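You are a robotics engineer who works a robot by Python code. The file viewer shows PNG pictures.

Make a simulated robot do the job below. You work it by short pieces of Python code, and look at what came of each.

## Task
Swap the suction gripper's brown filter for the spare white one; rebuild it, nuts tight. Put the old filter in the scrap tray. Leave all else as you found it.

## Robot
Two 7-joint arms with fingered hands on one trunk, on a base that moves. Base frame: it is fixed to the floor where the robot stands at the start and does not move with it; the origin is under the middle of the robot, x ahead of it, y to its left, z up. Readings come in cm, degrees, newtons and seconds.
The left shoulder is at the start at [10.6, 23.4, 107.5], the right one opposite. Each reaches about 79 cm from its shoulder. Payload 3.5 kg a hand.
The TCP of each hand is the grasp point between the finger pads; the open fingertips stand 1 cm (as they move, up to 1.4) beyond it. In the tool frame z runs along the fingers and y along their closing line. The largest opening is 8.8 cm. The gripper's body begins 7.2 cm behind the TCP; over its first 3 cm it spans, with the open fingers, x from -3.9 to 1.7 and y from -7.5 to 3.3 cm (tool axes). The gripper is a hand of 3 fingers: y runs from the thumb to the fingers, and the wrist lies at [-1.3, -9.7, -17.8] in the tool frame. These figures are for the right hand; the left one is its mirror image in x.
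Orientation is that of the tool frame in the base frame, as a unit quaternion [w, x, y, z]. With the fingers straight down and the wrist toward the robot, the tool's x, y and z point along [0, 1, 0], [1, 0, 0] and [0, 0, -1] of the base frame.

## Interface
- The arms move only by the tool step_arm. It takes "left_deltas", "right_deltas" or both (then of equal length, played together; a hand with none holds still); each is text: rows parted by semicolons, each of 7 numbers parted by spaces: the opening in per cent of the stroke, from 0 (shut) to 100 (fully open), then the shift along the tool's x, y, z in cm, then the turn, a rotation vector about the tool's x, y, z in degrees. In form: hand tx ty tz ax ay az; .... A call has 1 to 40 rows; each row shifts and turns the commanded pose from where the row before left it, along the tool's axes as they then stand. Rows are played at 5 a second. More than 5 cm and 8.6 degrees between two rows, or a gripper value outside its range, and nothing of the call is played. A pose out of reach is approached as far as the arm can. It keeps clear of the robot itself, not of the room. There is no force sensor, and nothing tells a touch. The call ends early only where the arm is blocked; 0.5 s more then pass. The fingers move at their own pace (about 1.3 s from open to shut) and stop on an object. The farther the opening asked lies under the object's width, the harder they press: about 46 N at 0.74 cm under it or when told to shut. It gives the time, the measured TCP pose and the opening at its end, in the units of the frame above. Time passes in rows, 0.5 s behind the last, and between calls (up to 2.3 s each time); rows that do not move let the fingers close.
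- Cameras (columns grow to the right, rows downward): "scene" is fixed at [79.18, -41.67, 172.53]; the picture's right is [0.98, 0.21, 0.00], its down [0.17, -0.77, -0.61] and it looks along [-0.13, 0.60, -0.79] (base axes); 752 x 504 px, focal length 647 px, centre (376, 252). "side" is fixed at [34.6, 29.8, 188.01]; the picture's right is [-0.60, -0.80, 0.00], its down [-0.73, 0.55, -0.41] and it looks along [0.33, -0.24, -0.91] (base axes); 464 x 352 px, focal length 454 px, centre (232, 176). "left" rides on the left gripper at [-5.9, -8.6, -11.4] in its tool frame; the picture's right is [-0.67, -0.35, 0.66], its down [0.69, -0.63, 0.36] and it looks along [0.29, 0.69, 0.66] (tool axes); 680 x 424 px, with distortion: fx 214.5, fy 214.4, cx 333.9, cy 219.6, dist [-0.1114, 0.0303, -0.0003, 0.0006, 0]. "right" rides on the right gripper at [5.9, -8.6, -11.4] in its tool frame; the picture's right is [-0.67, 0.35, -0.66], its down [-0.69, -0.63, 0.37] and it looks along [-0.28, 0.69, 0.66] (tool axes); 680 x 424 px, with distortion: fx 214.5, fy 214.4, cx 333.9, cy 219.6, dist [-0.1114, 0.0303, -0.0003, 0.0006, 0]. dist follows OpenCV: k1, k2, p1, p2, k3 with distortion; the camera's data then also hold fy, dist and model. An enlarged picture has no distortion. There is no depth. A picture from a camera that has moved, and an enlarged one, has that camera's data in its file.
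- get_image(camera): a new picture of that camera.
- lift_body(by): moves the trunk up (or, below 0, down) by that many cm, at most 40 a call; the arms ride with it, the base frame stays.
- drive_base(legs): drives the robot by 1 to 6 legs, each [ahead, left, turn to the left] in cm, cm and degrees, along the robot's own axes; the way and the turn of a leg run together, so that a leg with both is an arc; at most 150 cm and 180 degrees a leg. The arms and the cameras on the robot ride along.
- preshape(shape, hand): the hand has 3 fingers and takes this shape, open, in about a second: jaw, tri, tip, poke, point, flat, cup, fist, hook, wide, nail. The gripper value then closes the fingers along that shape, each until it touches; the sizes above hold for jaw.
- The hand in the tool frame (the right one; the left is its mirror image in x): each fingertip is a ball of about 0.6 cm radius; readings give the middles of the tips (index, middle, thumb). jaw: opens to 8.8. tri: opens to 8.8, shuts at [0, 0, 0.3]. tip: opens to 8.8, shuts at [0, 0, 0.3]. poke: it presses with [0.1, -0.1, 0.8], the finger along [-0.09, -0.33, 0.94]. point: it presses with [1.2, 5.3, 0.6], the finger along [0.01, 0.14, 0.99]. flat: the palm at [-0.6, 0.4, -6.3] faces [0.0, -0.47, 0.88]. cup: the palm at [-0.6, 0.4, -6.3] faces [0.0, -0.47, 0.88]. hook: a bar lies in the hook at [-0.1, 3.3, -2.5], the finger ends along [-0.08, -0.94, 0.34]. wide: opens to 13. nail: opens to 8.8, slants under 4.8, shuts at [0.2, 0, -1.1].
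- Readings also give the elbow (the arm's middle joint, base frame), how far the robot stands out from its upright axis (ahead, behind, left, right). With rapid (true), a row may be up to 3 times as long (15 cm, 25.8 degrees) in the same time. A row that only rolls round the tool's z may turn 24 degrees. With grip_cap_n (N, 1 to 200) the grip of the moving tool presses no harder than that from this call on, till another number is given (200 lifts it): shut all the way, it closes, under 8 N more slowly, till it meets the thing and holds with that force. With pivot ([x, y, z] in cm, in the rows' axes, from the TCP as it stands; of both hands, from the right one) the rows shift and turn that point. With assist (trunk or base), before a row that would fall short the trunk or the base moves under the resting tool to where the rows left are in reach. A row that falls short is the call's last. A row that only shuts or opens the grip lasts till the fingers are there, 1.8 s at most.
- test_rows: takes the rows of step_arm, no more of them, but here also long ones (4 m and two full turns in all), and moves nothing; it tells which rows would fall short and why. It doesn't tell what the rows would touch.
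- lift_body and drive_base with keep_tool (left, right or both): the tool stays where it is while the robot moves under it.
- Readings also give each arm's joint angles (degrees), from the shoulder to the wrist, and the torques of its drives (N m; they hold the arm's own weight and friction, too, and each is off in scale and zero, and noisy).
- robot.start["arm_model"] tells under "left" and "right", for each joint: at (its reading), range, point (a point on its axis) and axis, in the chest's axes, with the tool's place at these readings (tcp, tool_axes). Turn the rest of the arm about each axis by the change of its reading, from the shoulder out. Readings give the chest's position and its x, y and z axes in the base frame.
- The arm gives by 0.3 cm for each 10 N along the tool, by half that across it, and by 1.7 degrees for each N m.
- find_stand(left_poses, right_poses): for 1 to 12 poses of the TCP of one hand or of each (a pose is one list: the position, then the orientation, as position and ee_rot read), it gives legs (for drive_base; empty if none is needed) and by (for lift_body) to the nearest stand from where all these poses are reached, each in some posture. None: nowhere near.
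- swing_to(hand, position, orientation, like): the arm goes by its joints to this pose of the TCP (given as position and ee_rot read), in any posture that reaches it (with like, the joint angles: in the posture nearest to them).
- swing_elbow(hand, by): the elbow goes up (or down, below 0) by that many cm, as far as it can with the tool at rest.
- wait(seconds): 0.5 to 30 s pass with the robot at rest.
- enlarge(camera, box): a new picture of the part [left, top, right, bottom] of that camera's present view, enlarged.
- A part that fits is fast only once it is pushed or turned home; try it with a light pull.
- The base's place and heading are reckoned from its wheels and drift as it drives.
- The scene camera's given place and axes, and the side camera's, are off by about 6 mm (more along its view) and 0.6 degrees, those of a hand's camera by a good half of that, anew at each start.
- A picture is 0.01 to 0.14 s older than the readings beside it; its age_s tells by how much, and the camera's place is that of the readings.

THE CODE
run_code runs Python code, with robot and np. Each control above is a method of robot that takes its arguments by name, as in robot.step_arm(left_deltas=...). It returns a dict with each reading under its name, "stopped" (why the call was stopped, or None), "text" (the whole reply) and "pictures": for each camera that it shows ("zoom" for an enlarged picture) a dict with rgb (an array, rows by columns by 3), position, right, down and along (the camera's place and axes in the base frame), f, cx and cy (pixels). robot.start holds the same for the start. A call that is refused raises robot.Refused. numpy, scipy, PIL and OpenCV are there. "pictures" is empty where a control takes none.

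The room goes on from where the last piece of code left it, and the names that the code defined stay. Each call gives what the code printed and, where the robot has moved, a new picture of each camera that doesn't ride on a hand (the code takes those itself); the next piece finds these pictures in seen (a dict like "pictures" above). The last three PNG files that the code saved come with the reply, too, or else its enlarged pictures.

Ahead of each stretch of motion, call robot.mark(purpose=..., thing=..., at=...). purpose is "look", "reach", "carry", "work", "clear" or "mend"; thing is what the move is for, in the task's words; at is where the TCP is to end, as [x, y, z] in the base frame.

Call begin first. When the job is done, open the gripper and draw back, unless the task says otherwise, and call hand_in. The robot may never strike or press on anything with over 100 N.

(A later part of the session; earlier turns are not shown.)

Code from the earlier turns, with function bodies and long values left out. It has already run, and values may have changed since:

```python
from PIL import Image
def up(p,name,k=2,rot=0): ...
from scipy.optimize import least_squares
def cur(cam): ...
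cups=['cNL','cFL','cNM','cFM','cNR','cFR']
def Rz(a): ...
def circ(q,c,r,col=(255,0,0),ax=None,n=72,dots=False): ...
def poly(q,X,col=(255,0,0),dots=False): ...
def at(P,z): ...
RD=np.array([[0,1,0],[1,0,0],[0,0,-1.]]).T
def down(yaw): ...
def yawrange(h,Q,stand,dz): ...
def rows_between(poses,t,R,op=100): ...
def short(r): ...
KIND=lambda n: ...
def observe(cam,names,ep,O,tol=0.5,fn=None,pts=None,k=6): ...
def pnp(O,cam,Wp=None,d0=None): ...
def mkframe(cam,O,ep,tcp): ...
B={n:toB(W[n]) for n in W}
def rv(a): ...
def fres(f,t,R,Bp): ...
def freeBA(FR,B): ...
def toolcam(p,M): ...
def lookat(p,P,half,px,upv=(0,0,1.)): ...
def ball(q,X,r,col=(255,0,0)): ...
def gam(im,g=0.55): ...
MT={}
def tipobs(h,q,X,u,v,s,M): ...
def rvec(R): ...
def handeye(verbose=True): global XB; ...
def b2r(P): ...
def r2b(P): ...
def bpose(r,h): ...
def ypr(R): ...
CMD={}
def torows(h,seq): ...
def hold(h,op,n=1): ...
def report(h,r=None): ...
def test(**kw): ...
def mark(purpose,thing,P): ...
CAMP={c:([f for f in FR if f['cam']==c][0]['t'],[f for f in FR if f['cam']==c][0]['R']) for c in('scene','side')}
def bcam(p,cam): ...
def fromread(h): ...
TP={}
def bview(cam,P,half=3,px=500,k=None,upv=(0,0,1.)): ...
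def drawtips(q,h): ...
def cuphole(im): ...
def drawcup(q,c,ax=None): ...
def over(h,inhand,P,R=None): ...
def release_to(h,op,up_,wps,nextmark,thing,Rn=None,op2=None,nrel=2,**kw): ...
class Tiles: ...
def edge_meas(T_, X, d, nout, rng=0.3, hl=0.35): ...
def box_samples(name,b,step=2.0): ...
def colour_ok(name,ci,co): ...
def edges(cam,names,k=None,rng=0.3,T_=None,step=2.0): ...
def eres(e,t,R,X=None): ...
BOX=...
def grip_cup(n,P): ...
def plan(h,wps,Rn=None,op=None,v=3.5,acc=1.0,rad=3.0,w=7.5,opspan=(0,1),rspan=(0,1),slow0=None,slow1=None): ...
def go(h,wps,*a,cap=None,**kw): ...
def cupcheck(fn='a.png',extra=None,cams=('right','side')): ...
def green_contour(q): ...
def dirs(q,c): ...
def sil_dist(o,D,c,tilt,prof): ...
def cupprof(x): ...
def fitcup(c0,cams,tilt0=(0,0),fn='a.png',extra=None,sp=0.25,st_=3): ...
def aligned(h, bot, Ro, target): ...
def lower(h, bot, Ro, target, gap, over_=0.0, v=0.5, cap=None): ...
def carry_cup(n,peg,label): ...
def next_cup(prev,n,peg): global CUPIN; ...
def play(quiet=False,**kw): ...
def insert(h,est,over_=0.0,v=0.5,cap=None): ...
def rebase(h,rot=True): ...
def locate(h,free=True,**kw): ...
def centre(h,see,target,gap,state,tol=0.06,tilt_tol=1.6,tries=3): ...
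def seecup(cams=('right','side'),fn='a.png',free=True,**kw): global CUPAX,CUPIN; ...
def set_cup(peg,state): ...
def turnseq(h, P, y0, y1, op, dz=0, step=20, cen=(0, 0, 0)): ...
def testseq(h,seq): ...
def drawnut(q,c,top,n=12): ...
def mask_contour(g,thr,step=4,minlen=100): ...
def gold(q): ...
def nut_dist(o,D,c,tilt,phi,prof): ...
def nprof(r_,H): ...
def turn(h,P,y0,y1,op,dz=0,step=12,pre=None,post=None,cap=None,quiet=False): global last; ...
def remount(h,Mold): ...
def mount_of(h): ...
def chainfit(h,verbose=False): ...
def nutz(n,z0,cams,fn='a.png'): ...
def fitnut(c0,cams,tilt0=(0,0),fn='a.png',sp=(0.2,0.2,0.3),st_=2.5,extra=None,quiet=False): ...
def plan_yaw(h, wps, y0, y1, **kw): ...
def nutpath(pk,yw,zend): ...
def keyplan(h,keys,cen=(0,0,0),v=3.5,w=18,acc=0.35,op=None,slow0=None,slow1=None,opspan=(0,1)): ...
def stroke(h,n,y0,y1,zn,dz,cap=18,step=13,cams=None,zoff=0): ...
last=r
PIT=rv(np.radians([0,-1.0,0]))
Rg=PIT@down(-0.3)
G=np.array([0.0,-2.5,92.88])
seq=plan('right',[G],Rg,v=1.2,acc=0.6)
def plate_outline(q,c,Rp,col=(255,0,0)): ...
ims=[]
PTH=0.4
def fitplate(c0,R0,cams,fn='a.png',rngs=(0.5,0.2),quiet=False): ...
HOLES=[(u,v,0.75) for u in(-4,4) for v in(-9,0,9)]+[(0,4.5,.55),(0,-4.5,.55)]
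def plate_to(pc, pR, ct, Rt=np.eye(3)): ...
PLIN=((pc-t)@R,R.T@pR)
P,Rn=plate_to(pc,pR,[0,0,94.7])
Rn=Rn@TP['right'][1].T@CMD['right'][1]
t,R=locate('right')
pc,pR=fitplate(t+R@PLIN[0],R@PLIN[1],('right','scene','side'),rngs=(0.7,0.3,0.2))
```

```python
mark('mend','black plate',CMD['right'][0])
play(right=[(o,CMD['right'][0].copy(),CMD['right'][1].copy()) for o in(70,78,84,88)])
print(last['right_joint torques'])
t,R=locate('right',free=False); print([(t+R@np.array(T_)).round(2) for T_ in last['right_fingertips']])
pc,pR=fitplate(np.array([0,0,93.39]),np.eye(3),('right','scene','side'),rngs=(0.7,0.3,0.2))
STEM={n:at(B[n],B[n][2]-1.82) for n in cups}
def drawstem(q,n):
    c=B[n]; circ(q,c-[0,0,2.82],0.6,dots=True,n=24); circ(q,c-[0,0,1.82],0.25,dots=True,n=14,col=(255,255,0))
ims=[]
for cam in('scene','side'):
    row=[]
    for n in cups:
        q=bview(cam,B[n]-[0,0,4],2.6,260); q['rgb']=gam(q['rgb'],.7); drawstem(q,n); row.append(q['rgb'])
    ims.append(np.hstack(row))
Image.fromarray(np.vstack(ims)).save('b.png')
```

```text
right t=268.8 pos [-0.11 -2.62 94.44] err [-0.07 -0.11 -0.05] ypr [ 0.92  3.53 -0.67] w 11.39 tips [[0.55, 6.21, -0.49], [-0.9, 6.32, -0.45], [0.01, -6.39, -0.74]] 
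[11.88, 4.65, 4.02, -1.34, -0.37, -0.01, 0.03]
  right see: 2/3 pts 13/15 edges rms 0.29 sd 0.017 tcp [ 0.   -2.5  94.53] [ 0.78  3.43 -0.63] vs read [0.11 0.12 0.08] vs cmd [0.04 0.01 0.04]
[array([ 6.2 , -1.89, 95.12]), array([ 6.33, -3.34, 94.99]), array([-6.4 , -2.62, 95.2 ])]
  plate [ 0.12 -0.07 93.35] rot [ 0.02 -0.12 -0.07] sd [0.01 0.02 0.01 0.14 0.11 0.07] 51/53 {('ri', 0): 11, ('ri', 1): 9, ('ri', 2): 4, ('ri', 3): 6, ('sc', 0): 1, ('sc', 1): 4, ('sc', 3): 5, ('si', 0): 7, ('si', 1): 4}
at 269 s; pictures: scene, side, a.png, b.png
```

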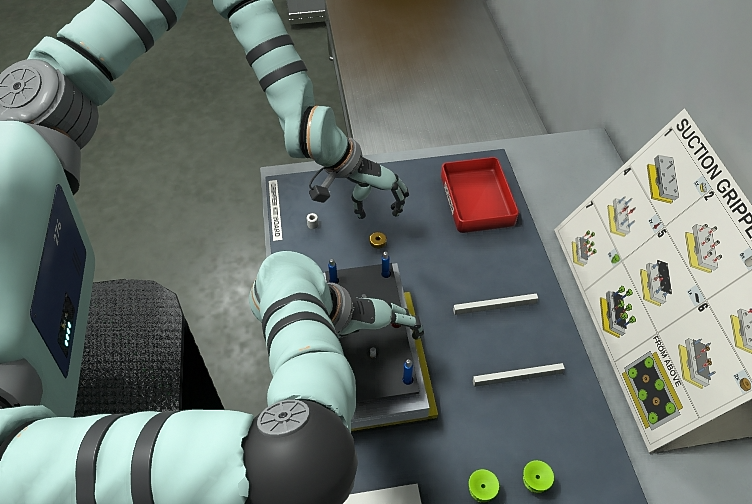

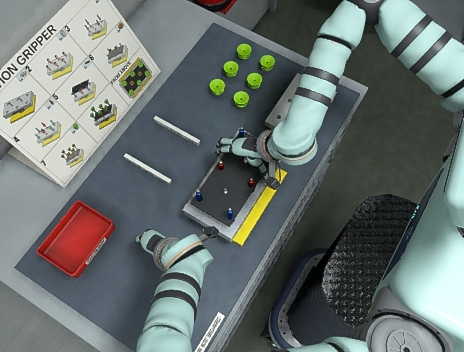

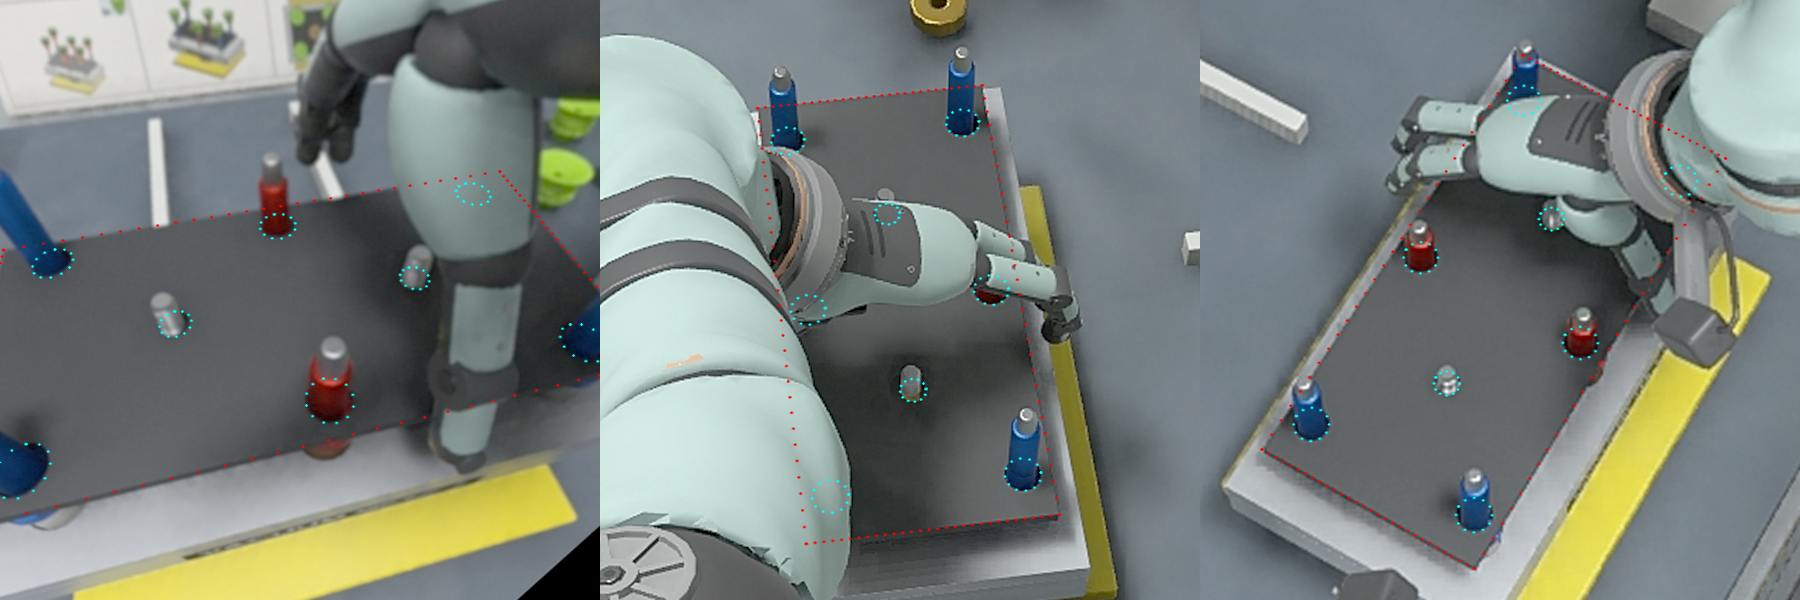

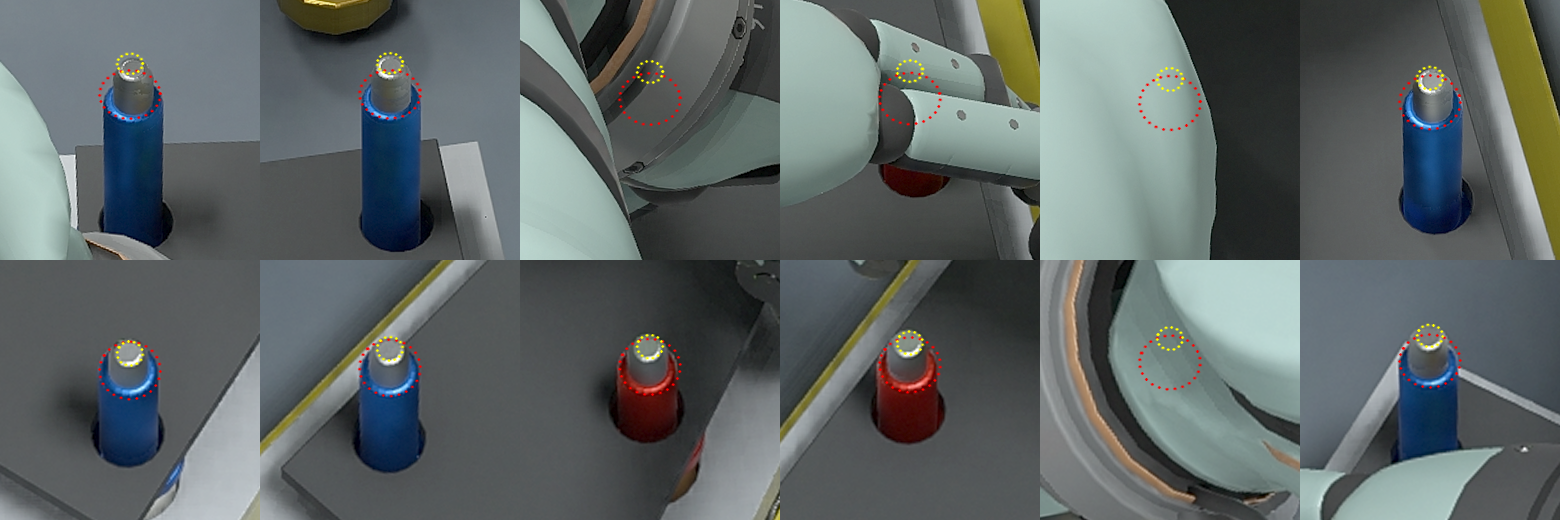

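```python
rebase('right'); Rg=rv(np.radians([6,0,0]))@rv(np.radians([0,0.2,0]))@down(-0.5); G=np.array([0.12,-2.05,92.27])
seq=plan('right',[[0.12,-2.3,93.3],G],Rg,v=0.9,acc=0.5,w=2,rad=0.5)
play(right=seq); t,R=locate('right'); print([(t+R@np.array(T_)).round(2) for T_ in last['right_fingertips']],last['right_joint torques'])
def gripview(fn='c.png'):
    t,R=TP['right']; ims=[]
    for cam,Pt,hf in(('right',t+R@[0,-5,-1.5],3.6),('right',t+R@[0,5,-1.8],3.6),('side',t+R@[0,4.5,-1.8],3.6),('scene',t+R@[0,5.5,-.8],3.6)):
        q=bview(cam,Pt,hf,450); drawtips(q,'right'); q['rgb']=gam(q['rgb'],.55); plate_outline(q,pc,pR); ims.append(q['rgb'])
    Image.fromarray(np.hstack(ims)).save(fn)
gripview()
```

```text
right t=269.9 pos [ 0.09 -1.96 92.23] err [-0.03  0.09 -0.04] ypr [-0.1   5.75  0.18] w 11.38 tips [[0.51, 6.12, -0.52], [-0.9, 6.32, -0.45], [0.01, -6.39, -0.74]] 
  right see: 1/2 pts 12/13 edges rms 0.06 sd 0.027 tcp [ 0.11 -2.05 92.22] [-0.14  5.71  0.18] vs read [ 0.02 -0.09 -0.02] vs cmd [-0.01 -0.   -0.05]
[array([ 6.23, -1.61, 92.77]), array([ 6.43, -3.01, 92.56]), array([-6.28, -2.1 , 92.98])] [12.05, 5.13, 4.08, -0.98, -0.41, -0.03, 0.03]
at 270 s; pictures: scene, side, c.png
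```

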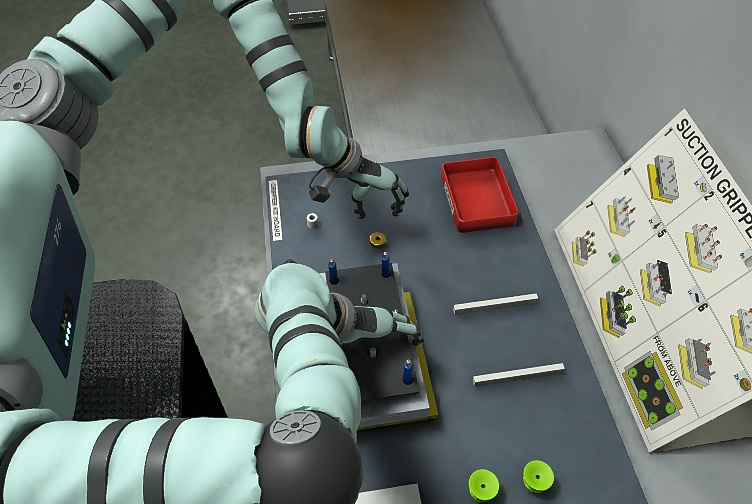

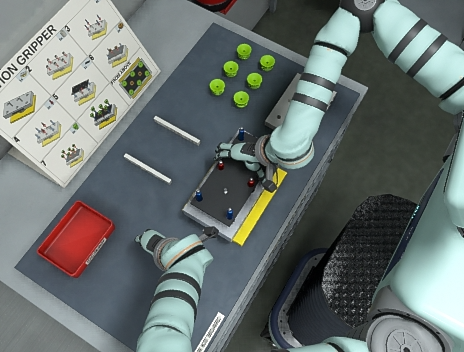

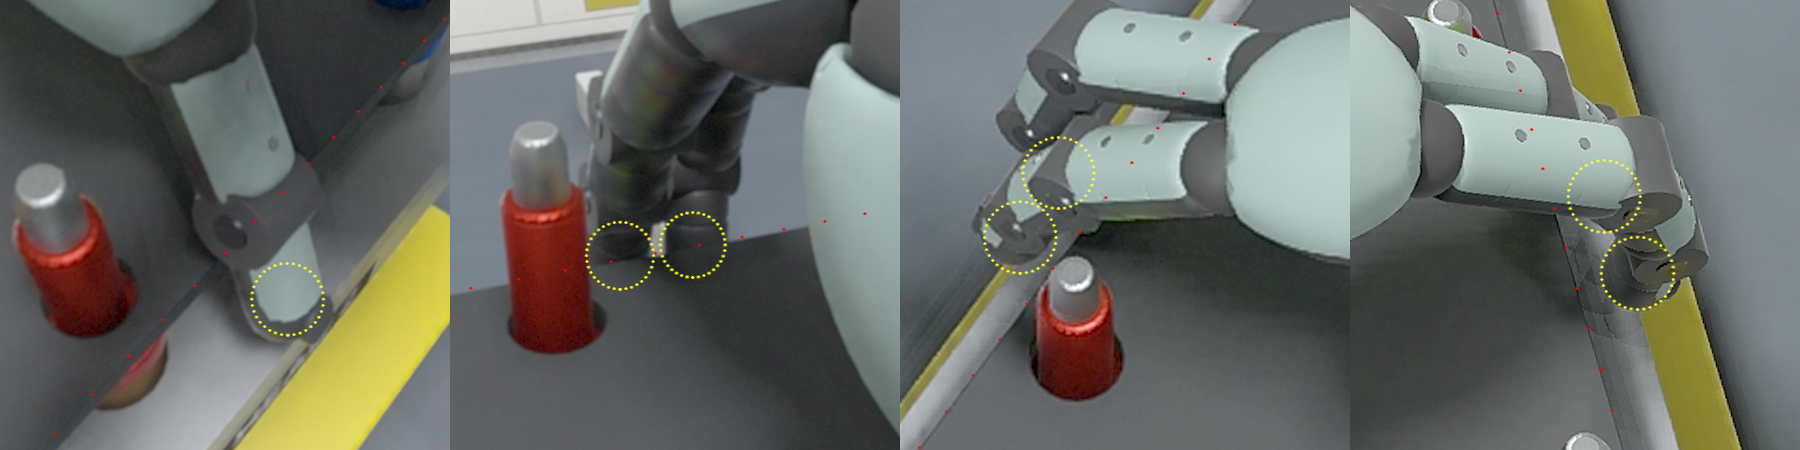

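```python
play(right=hold('right',68),grip_cap_n=25)
t,R=locate('right',free=False); print([(t+R@np.array(T_)).round(2) for T_ in last['right_fingertips']],last['right_joint torques'])
pc,pR=fitplate(np.array([0,0,93.39]),np.eye(3),('right','scene','side'),fn='b.png'); PLIN=((pc-t)@R,R.T@pR)
gripview()
```

```text
right t=271.0 pos [ 0.16 -2.13 92.43] err [ 0.04 -0.08  0.16] ypr [-0.11  5.98  0.06] w 10.31 tips [[0.51, 5.58, -0.25], [-0.88, 5.42, -0.03], [0.02, -5.59, -0.22]] 
  right see: 1/2 pts 12/13 edges rms 0.10 sd 0.024 tcp [ 0.13 -2.09 92.35] [-0.09  5.98  0.12] vs read [-0.02  0.03 -0.08] vs cmd [ 0.01 -0.04  0.08]
[array([ 5.72, -1.62, 92.64]), array([ 5.55, -2.98, 92.28]), array([-5.46, -2.09, 92.59])] [11.34, 4.62, 3.66, -0.81, -0.25, -0.12, 0.04]
  plate [ 0.13 -0.07 93.39] rot [ 0.05 -0.22 -0.04] sd [0.01 0.02 0.01 0.14 0.12 0.07] 44/46 {('ri', 0): 10, ('ri', 1): 6, ('ri', 2): 4, ('ri', 3): 6, ('sc', 0): 1, ('sc', 1): 2, ('sc', 3): 5, ('si', 0): 5, ('si', 1): 4, ('si', 2): 1}
at 271 s; pictures: scene, side, b.png, c.png
```

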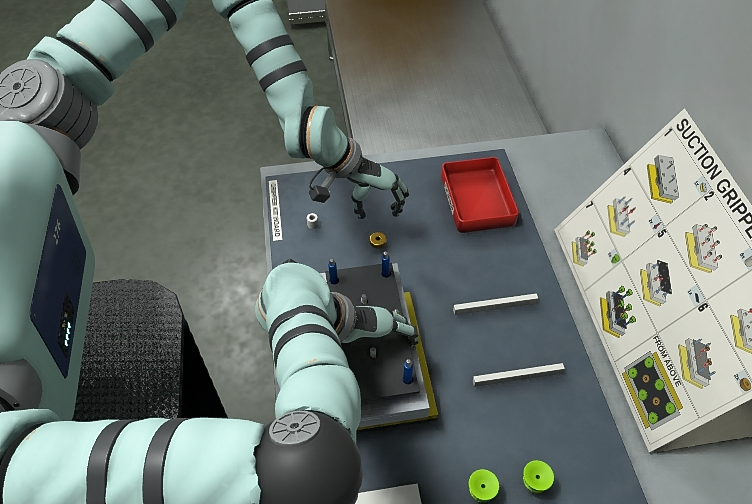

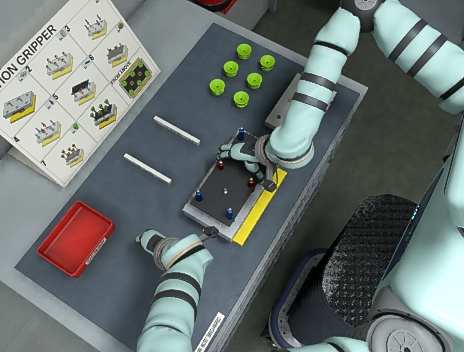

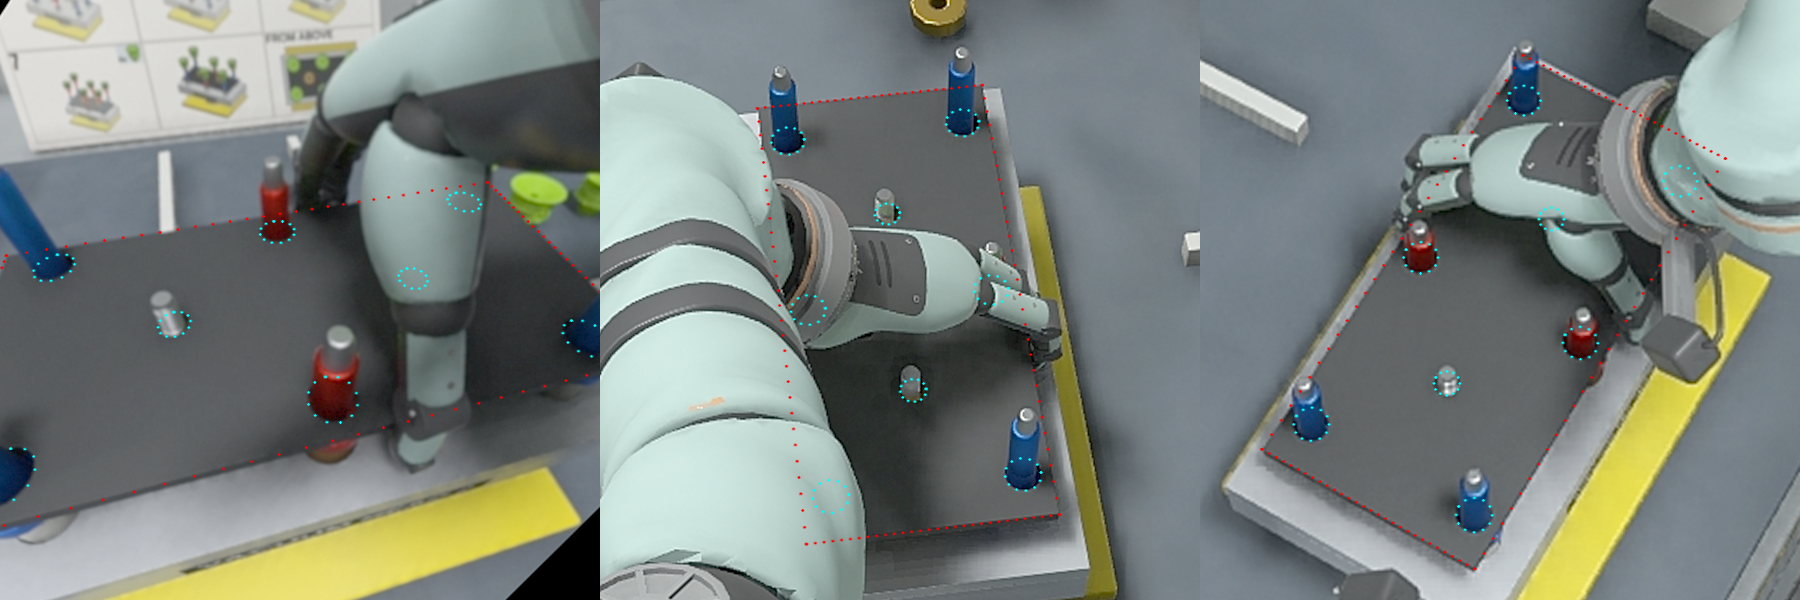

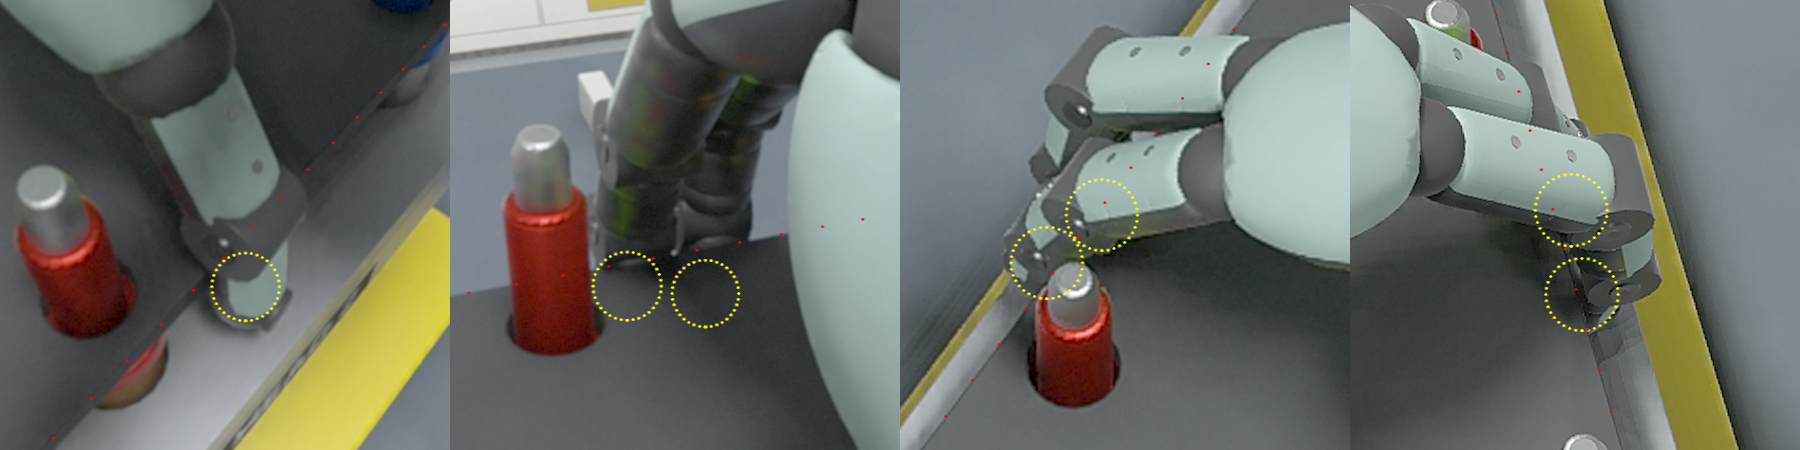

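```python
def seeplate(cams=('right','scene','side'),free=True,**kw):
    global PLIN,pc,pR
    t,R=locate('right',free=free); old=PLIN
    pc,pR=fitplate(t+R@PLIN[0],R@PLIN[1],cams,rngs=(0.7,0.3,0.2),**kw); PLIN=((pc-t)@R,R.T@pR)
    print('  slip',(R@(PLIN[0]-old[0])).round(2),np.degrees(rvec(pR@(R@old[1]).T)).round(2),'tips in plate',[((t+R@np.array(T_)-pc)@pR).round(2) for T_ in last['right_fingertips']],last['right_joint torques'][:4])
def moveplate(ct,Rt=np.eye(3),wps=None,gain=1.0,**kw):
    rebase('right'); Rt=rv(gain*rvec(Rt@pR.T))@pR; P,Rn=plate_to(pc,pR,ct,Rt); Rn=Rn@TP['right'][1].T@CMD['right'][1]
    return play(right=plan('right',(wps or [])+[P],Rn,**kw))
mark('carry','black plate',[21.7,-2.0,84.5])
moveplate([0,0,94.4],v=0.3,acc=0.3,w=1.2); seeplate(free=False)
```

```text
right t=272.4 pos [ 0.03 -2.09 93.33] err [ 0.03 -0.07 -0.03] ypr [-0.02  5.9   0.56] w 9.99 tips [[0.51, 5.58, -0.25], [-1.07, 5.32, 0.01], [0.03, -5.69, -0.12]] 
  right see: 1/2 pts 9/10 edges rms 0.44 sd 0.031 tcp [ 0.02 -2.1  93.4 ] [-0.15  6.02  0.56] vs read [-0.01 -0.01  0.07] vs cmd [ 0.01 -0.08  0.04]
  plate [ 0.02 -0.08 94.17] rot [-3.99  0.08 -0.38] sd [0.01 0.01 0.01 0.07 0.09 0.05] 46/48 {('ri', 0): 9, ('ri', 1): 6, ('ri', 2): 4, ('ri', 3): 6, ('sc', 1): 3, ('sc', 2): 5, ('sc', 3): 5, ('si', 0): 6, ('si', 1): 1, ('si', 2): 1}
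  slip [ 0.01  0.   -0.27] [-4.09 -0.14 -0.27] tips in plate [array([ 5.59, -1.48, -0.62]), array([ 5.33, -2.99, -1.15]), array([-5.68, -1.98, -0.74])] [12.52, 5.35, 4.47, -1.6]
at 272 s; pictures: scene, side, a.png
```

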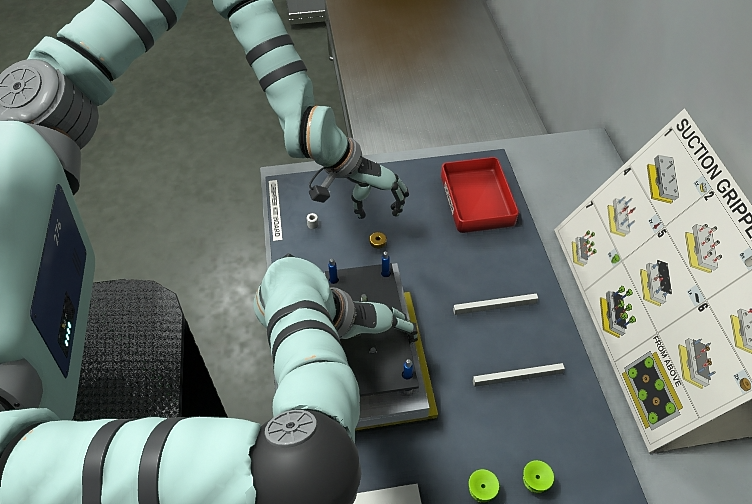

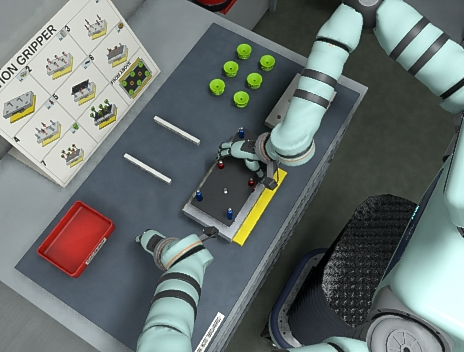

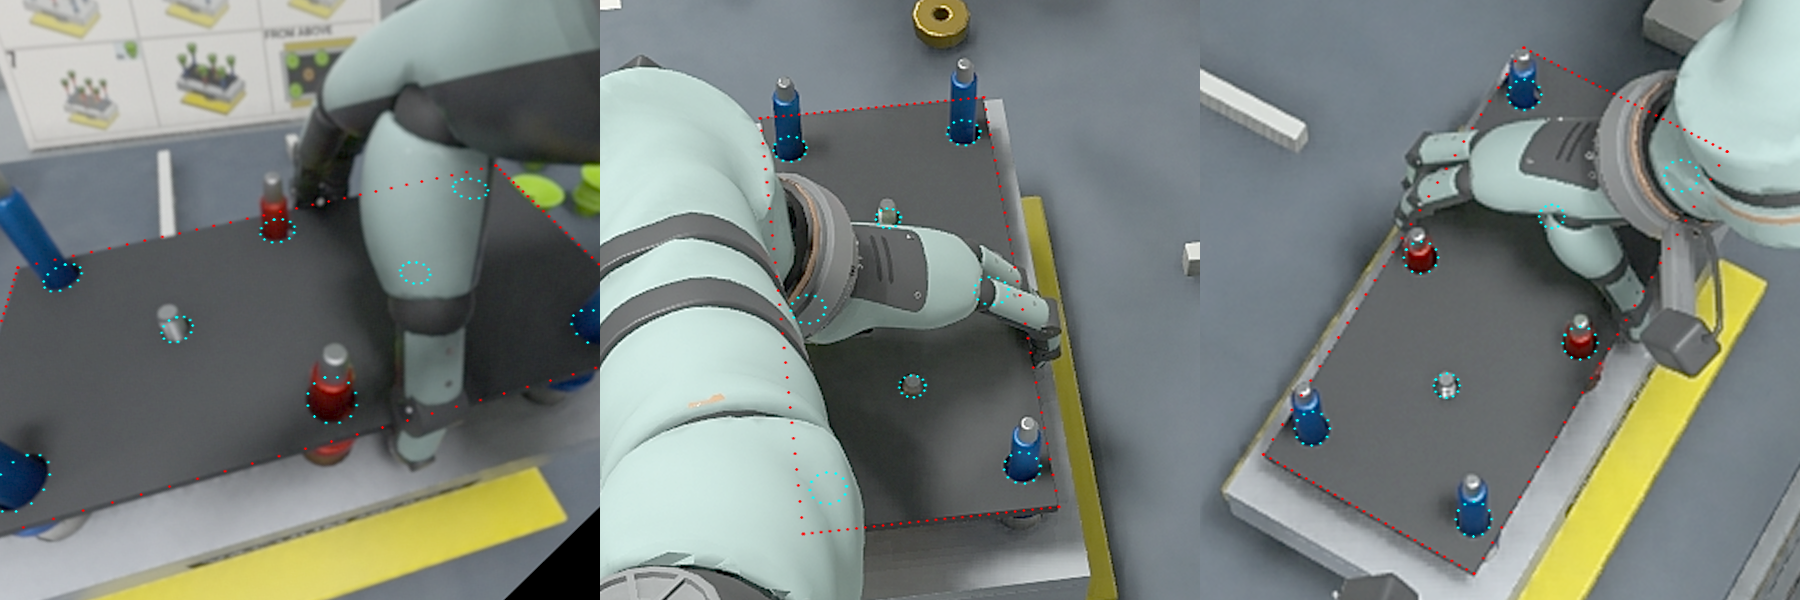

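```python
moveplate([0,0.03,94.7],v=0.3,acc=0.3,w=1.2); seeplate(free=False); gripview()
```

```text
right t=273.9 pos [-0.   -2.03 93.82] err [-0.01 -0.1   0.04] ypr [0.48 9.89 0.6 ] w 9.92 tips [[0.51, 5.58, -0.25], [-0.9, 5.26, 0.11], [0.01, -5.79, -0.2]] 
  right see: 1/1 pts 16/16 edges rms 0.63 sd 0.026 tcp [ 0.03 -2.   93.84] [0.36 9.9  0.55] vs read [0.04 0.04 0.02] vs cmd [ 0.03 -0.06  0.06]
  plate [-0.02 -0.07 94.5 ] rot [-5.98 -0.09  0.97] sd [0.01 0.01 0.01 0.07 0.1  0.04] 51/52 {('ri', 0): 10, ('ri', 1): 5, ('ri', 2): 3, ('ri', 3): 6, ('sc', 0): 1, ('sc', 1): 6, ('sc', 2): 5, ('sc', 3): 5, ('si', 0): 8, ('si', 1): 1, ('si', 2): 1}
  slip [-0.04 -0.04 -0.25] [-5.87 -0.17  0.88] tips in plate [array([ 5.61, -1.48, -0.54]), array([ 5.27, -2.73, -1.27]), array([-5.77, -1.84, -0.59])] [11.95, 5.23, 4.76, -0.78]
at 274 s; pictures: scene, side, a.png, c.png
```

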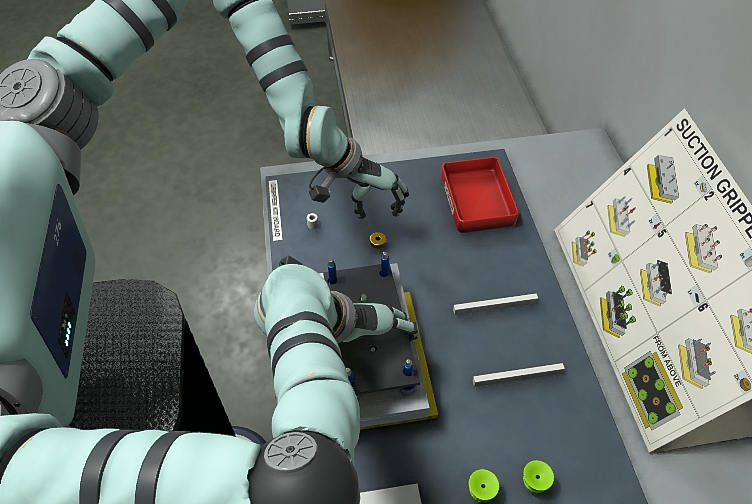

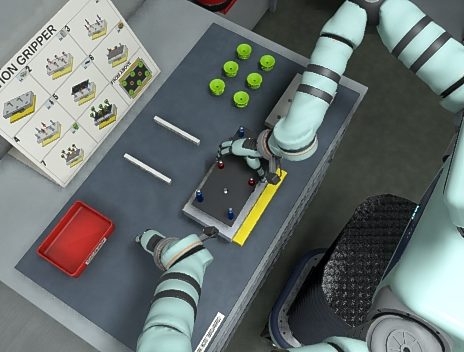

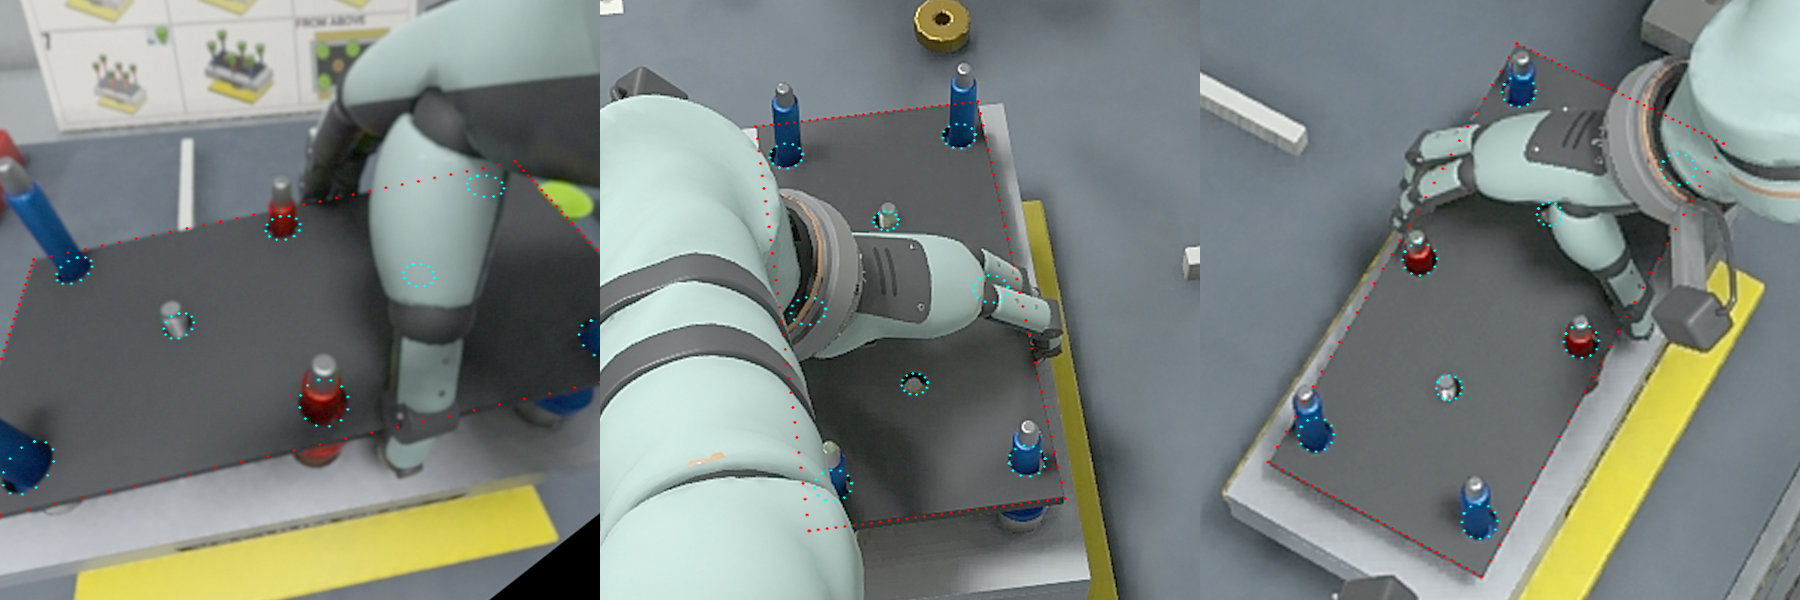

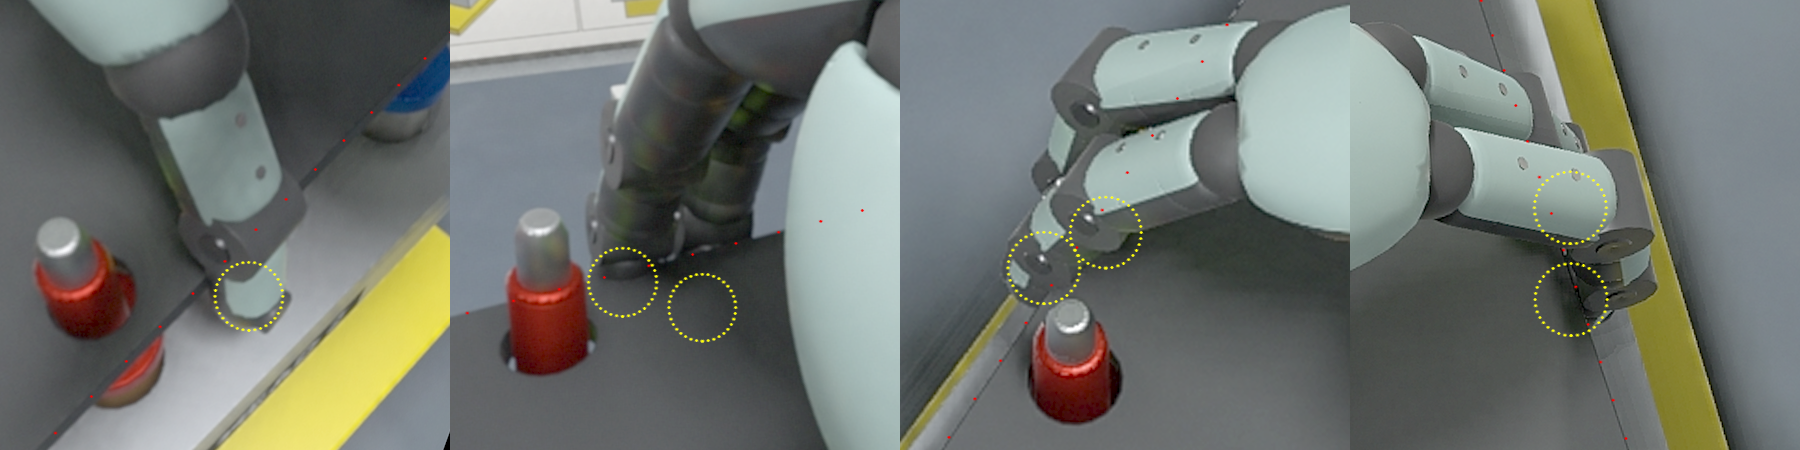

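```python
def Rx(a): return rv(np.radians([a,0,0]))
THUMB=np.array([0.04,-5.02,0.09])
def supR(yaw=30,roll=58,tw=10): return Rz(yaw)@Rx(-roll)@RD@Rz(tw)
def sup_pose(ballP,R): return np.array(ballP,float)-R@THUMB
rebase('left'); rebase('right'); print(CMD['left'][0],TP['left'][0])
for yaw,roll in((30,58),(20,58),(40,58),(30,50)):
    Rs=supR(yaw,roll); d=Rs@np.array([0,-.26,.97]); 
    L=[sup_pose([-0.5,17,95.5],Rs),sup_pose([-1,12.8,92],Rs),sup_pose([-1,10.65,91.95],Rs)]
    sl=plan('left',L,Rs,op=100,rspan=(0,0.6),v=5,w=25)
    offs=[[0,0,3],[0,0,7.5],[10,0,7.5],[21.7,0,5],[21.7,0,-2],[21.7,0,-8.0]]
    sl2=sl+[(100,L[-1]+o,Rs) for o in offs]
    Rr=Rx(6)@down(0); sr2=hold('right',68,len(sl))+[(68,np.array([0,-2.05,92.35])+o,Rr) for o in offs]
    r=robot.test_rows(left_deltas=torows('left',sl2),right_deltas=torows('right',sr2))
    print(yaw,roll,'slope %.0f'%np.degrees(np.arctan2(-d[2],-d[1])),len(sl),r['text'][:330])
    print('   wrist',(L[-1]+Rs@[1.3,-9.7,-17.8]).round(1),'cam',(L[-1]+Rs@MT['left'][0]).round(1),'mid tip',(L[-1]+Rs@[.9,5,.26]).round(1))
```

```text
[ 5.109 22.715 92.03 ] [ 5.213 22.894 91.888]
30 58 slope 34 11 every row is in reach
left fingertips at the last pose, as now bent (base frame): [[88.2, 26.7, 85.3], [87.7, 27.4, 84.0], [84.1, 23.0, 84.1]]
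right fingertips at the last pose, as now bent (base frame): [[93.0, 12.7, 84.4], [93.2, 11.4, 84.0], [82.7, 8.0, 84.3]]
   wrist [-12.9  22.5  99.7] cam [ -8.4  14.5 102.3] mid tip [ 8.  15.1 92.6]
20 58 slope 33 10 every row is in reach
left fingertips at the last pose, as now bent (base frame): [[89.0, 25.7, 85.2], [88.7, 26.4, 84.0], [84.3, 22.7, 84.0]]
right fingertips at the last pose, as now bent (base frame): [[93.0, 12.7, 84.4], [93.2, 11.4, 84.0], [82.7, 8.0, 84.3]]
   wrist [-10.7  24.4  99.7] cam [ -7.6  15.7 102.3] mid tip [ 8.6 13.5 92.6]
40 58 slope 35 11 every row is in reach
left fingertips at the last pose, as now bent (base frame): [[87.2, 27.6, 85.3], [86.6, 28.3, 84.0], [83.8, 23.3, 84.1]]
right fingertips at the last pose, as now bent (base frame): [[93.0, 12.7, 84.4], [93.2, 11.4, 84.0], [82.7, 8.0, 84.3]]
   wrist [-14.8  20.3  99.7] cam [ -8.9  13.1 102.3] mid tip [ 7.1 16.6 92.6]
30 50 slope 41 10 every row is in reach
left fingertips at the last pose, as now bent (base frame): [[88.3, 26.6, 85.1], [87.7, 27.4, 83.9], [84.1, 23.0, 84.0]]
right fingertips at the last pose, as now bent (base frame): [[93.0, 12.7, 84.4], [93.2, 11.4, 84.0], [82.7, 8.0, 84.3]]
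   wrist [-12.3  21.5 101.9] cam [ -7.6  13.2 103.2] mid tip [ 8.  15.  92.5]
at 274 s; pictures: scene, side
```

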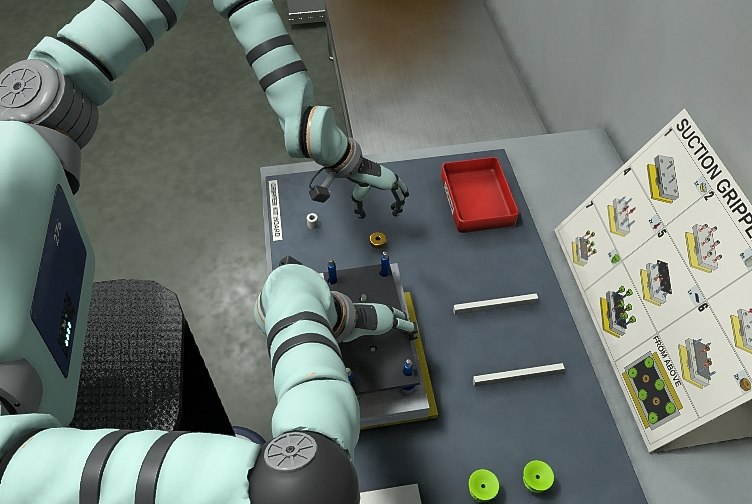

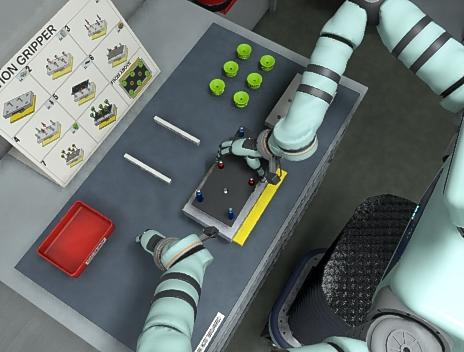

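```python
RS=supR(28,58)
mark('mend','black plate',sup_pose([-1,10.65,91.95],RS))
sl=plan('left',[sup_pose([-0.5,17.5,95.5],RS),sup_pose([-1,12.6,92.15],RS)],RS,op=100,rspan=(0,0.75),v=3,w=8,opspan=(0,0.6))
for o,P,R in sl: print(round(o),P.round(1),(P+R@THUMB).round(1),(P+R@[.9,5,.26]).round(1),(P+R@MT['left'][0]).round(1))
print(testseq('left',sl))
```

```text
52 [ 5.1 22.6 92.2] [ 0.1 22.7 92.1] [10.1 23.5 91.9] [ -3.5  16.9 103.5]
55 [ 5.  22.3 92.5] [-0.  22.4 92.4] [10.  23.3 92.3] [ -3.6  16.8 103.9]
60 [ 4.9 22.  93. ] [-0.1 21.9 92.8] [ 9.9 22.9 92.8] [ -3.8  16.8 104.5]
65 [ 4.7 21.6 93.5] [-0.3 21.4 93.2] [ 9.7 22.7 93.4] [ -4.2  17.1 105.2]
71 [ 4.6 21.2 94. ] [-0.4 20.8 93.6] [ 9.6 22.4 93.9] [ -4.6  17.6 105.8]
76 [ 4.5 20.8 94.5] [-0.5 20.1 93.9] [ 9.4 22.1 94.5] [ -5.   18.2 106.2]
81 [ 4.3 20.3 94.9] [-0.5 19.4 94.2] [ 9.2 21.8 94.9] [ -5.6  18.8 106.5]
86 [ 4.2 19.7 95.2] [-0.6 18.5 94.4] [ 9.  21.4 95.2] [ -6.2  19.2 106.5]
92 [ 4.1 19.1 95.3] [-0.7 17.7 94.5] [ 8.8 20.9 95.3] [ -6.7  19.5 106.2]
97 [ 4.  18.4 95.3] [-0.7 16.8 94.4] [ 8.7 20.4 95.2] [ -7.2  19.5 105.7]
100 [ 3.9 17.8 95.1] [-0.7 16.  94.2] [ 8.5 19.9 95. ] [ -7.6  19.5 105.1]
100 [ 3.8 17.2 94.8] [-0.7 15.3 93.9] [ 8.4 19.4 94.6] [ -7.9  19.2 104.4]
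100 [ 3.8 16.7 94.4] [-0.8 14.7 93.6] [ 8.3 18.9 94.3] [ -8.   18.8 104. ]
100 [ 3.7 16.1 94. ] [-0.8 14.2 93.2] [ 8.3 18.3 93.9] [ -8.1  18.2 103.6]
100 [ 3.7 15.6 93.7] [-0.9 13.6 92.9] [ 8.2 17.8 93.5] [ -8.1  17.7 103.2]
100 [ 3.6 15.1 93.3] [-0.9 13.1 92.5] [ 8.2 17.3 93.2] [ -8.2  17.2 102.9]
100 [ 3.6 14.7 93.1] [-1.  12.8 92.3] [ 8.2 16.9 92.9] [ -8.2  16.8 102.6]
100 [ 3.5 14.6 93. ] [-1.  12.6 92.2] [ 8.1 16.8 92.8] [ -8.2  16.7 102.5]
every row is in reach
at 274 s; pictures: scene, side
```

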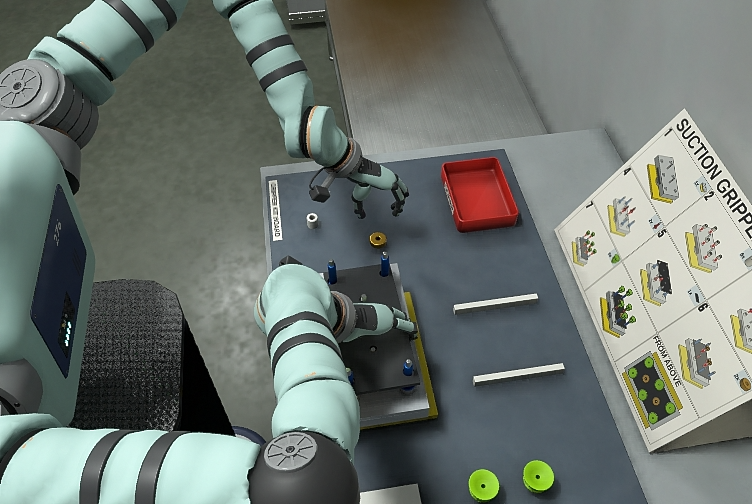

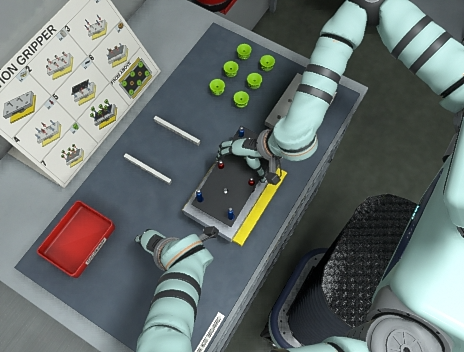

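```python
r=play(left=sl); print(r['left_joint angles'],r['left_elbow'])
def thumbview(fn='c.png',cams=('left','scene','side')):
    t,R=TP['left']; b=t+R@np.array(last['left_fingertips'][2]); ims=[]
    for cam in cams:
        q=bview(cam,b,3.6,520); drawtips(q,'left'); q['rgb']=gam(q['rgb'],.55); plate_outline(q,pc,pR); ims.append(q['rgb'])
    Image.fromarray(np.hstack(ims)).save(fn); print('  thumb',b.round(2),'in plate',((b-pc)@pR).round(2)); return b
locate('left'); thumbview(); up(cur('left'),'b.png',1.4)
```

```text
left t=278.2 pos [ 3.58 14.64 93.06] err [0.03 0.08 0.09] ypr [ 22.5  -57.5   -7.69] w 8.16 tips [[-0.5, 4.71, 0.29], [0.84, 5.01, 0.25], [-0.03, -4.96, 0.11]] 
[39.2, 69.4, -61.7, 126.5, -3.2, -48.5, 163.3] [24.98, 40.59, 108.09]
  left see: 0/0 pts 10/10 edges rms 0.03 sd 0.088 tcp [ 3.6  14.58 93.1 ] [ 22.46 -57.54  -7.7 ] vs read [ 0.02 -0.05  0.04] vs cmd [0.05 0.02 0.13]
  thumb [-0.89 12.61 92.34] in plate [-0.66 12.85 -0.82]
at 281 s; pictures: scene, side, c.png, b.png
```

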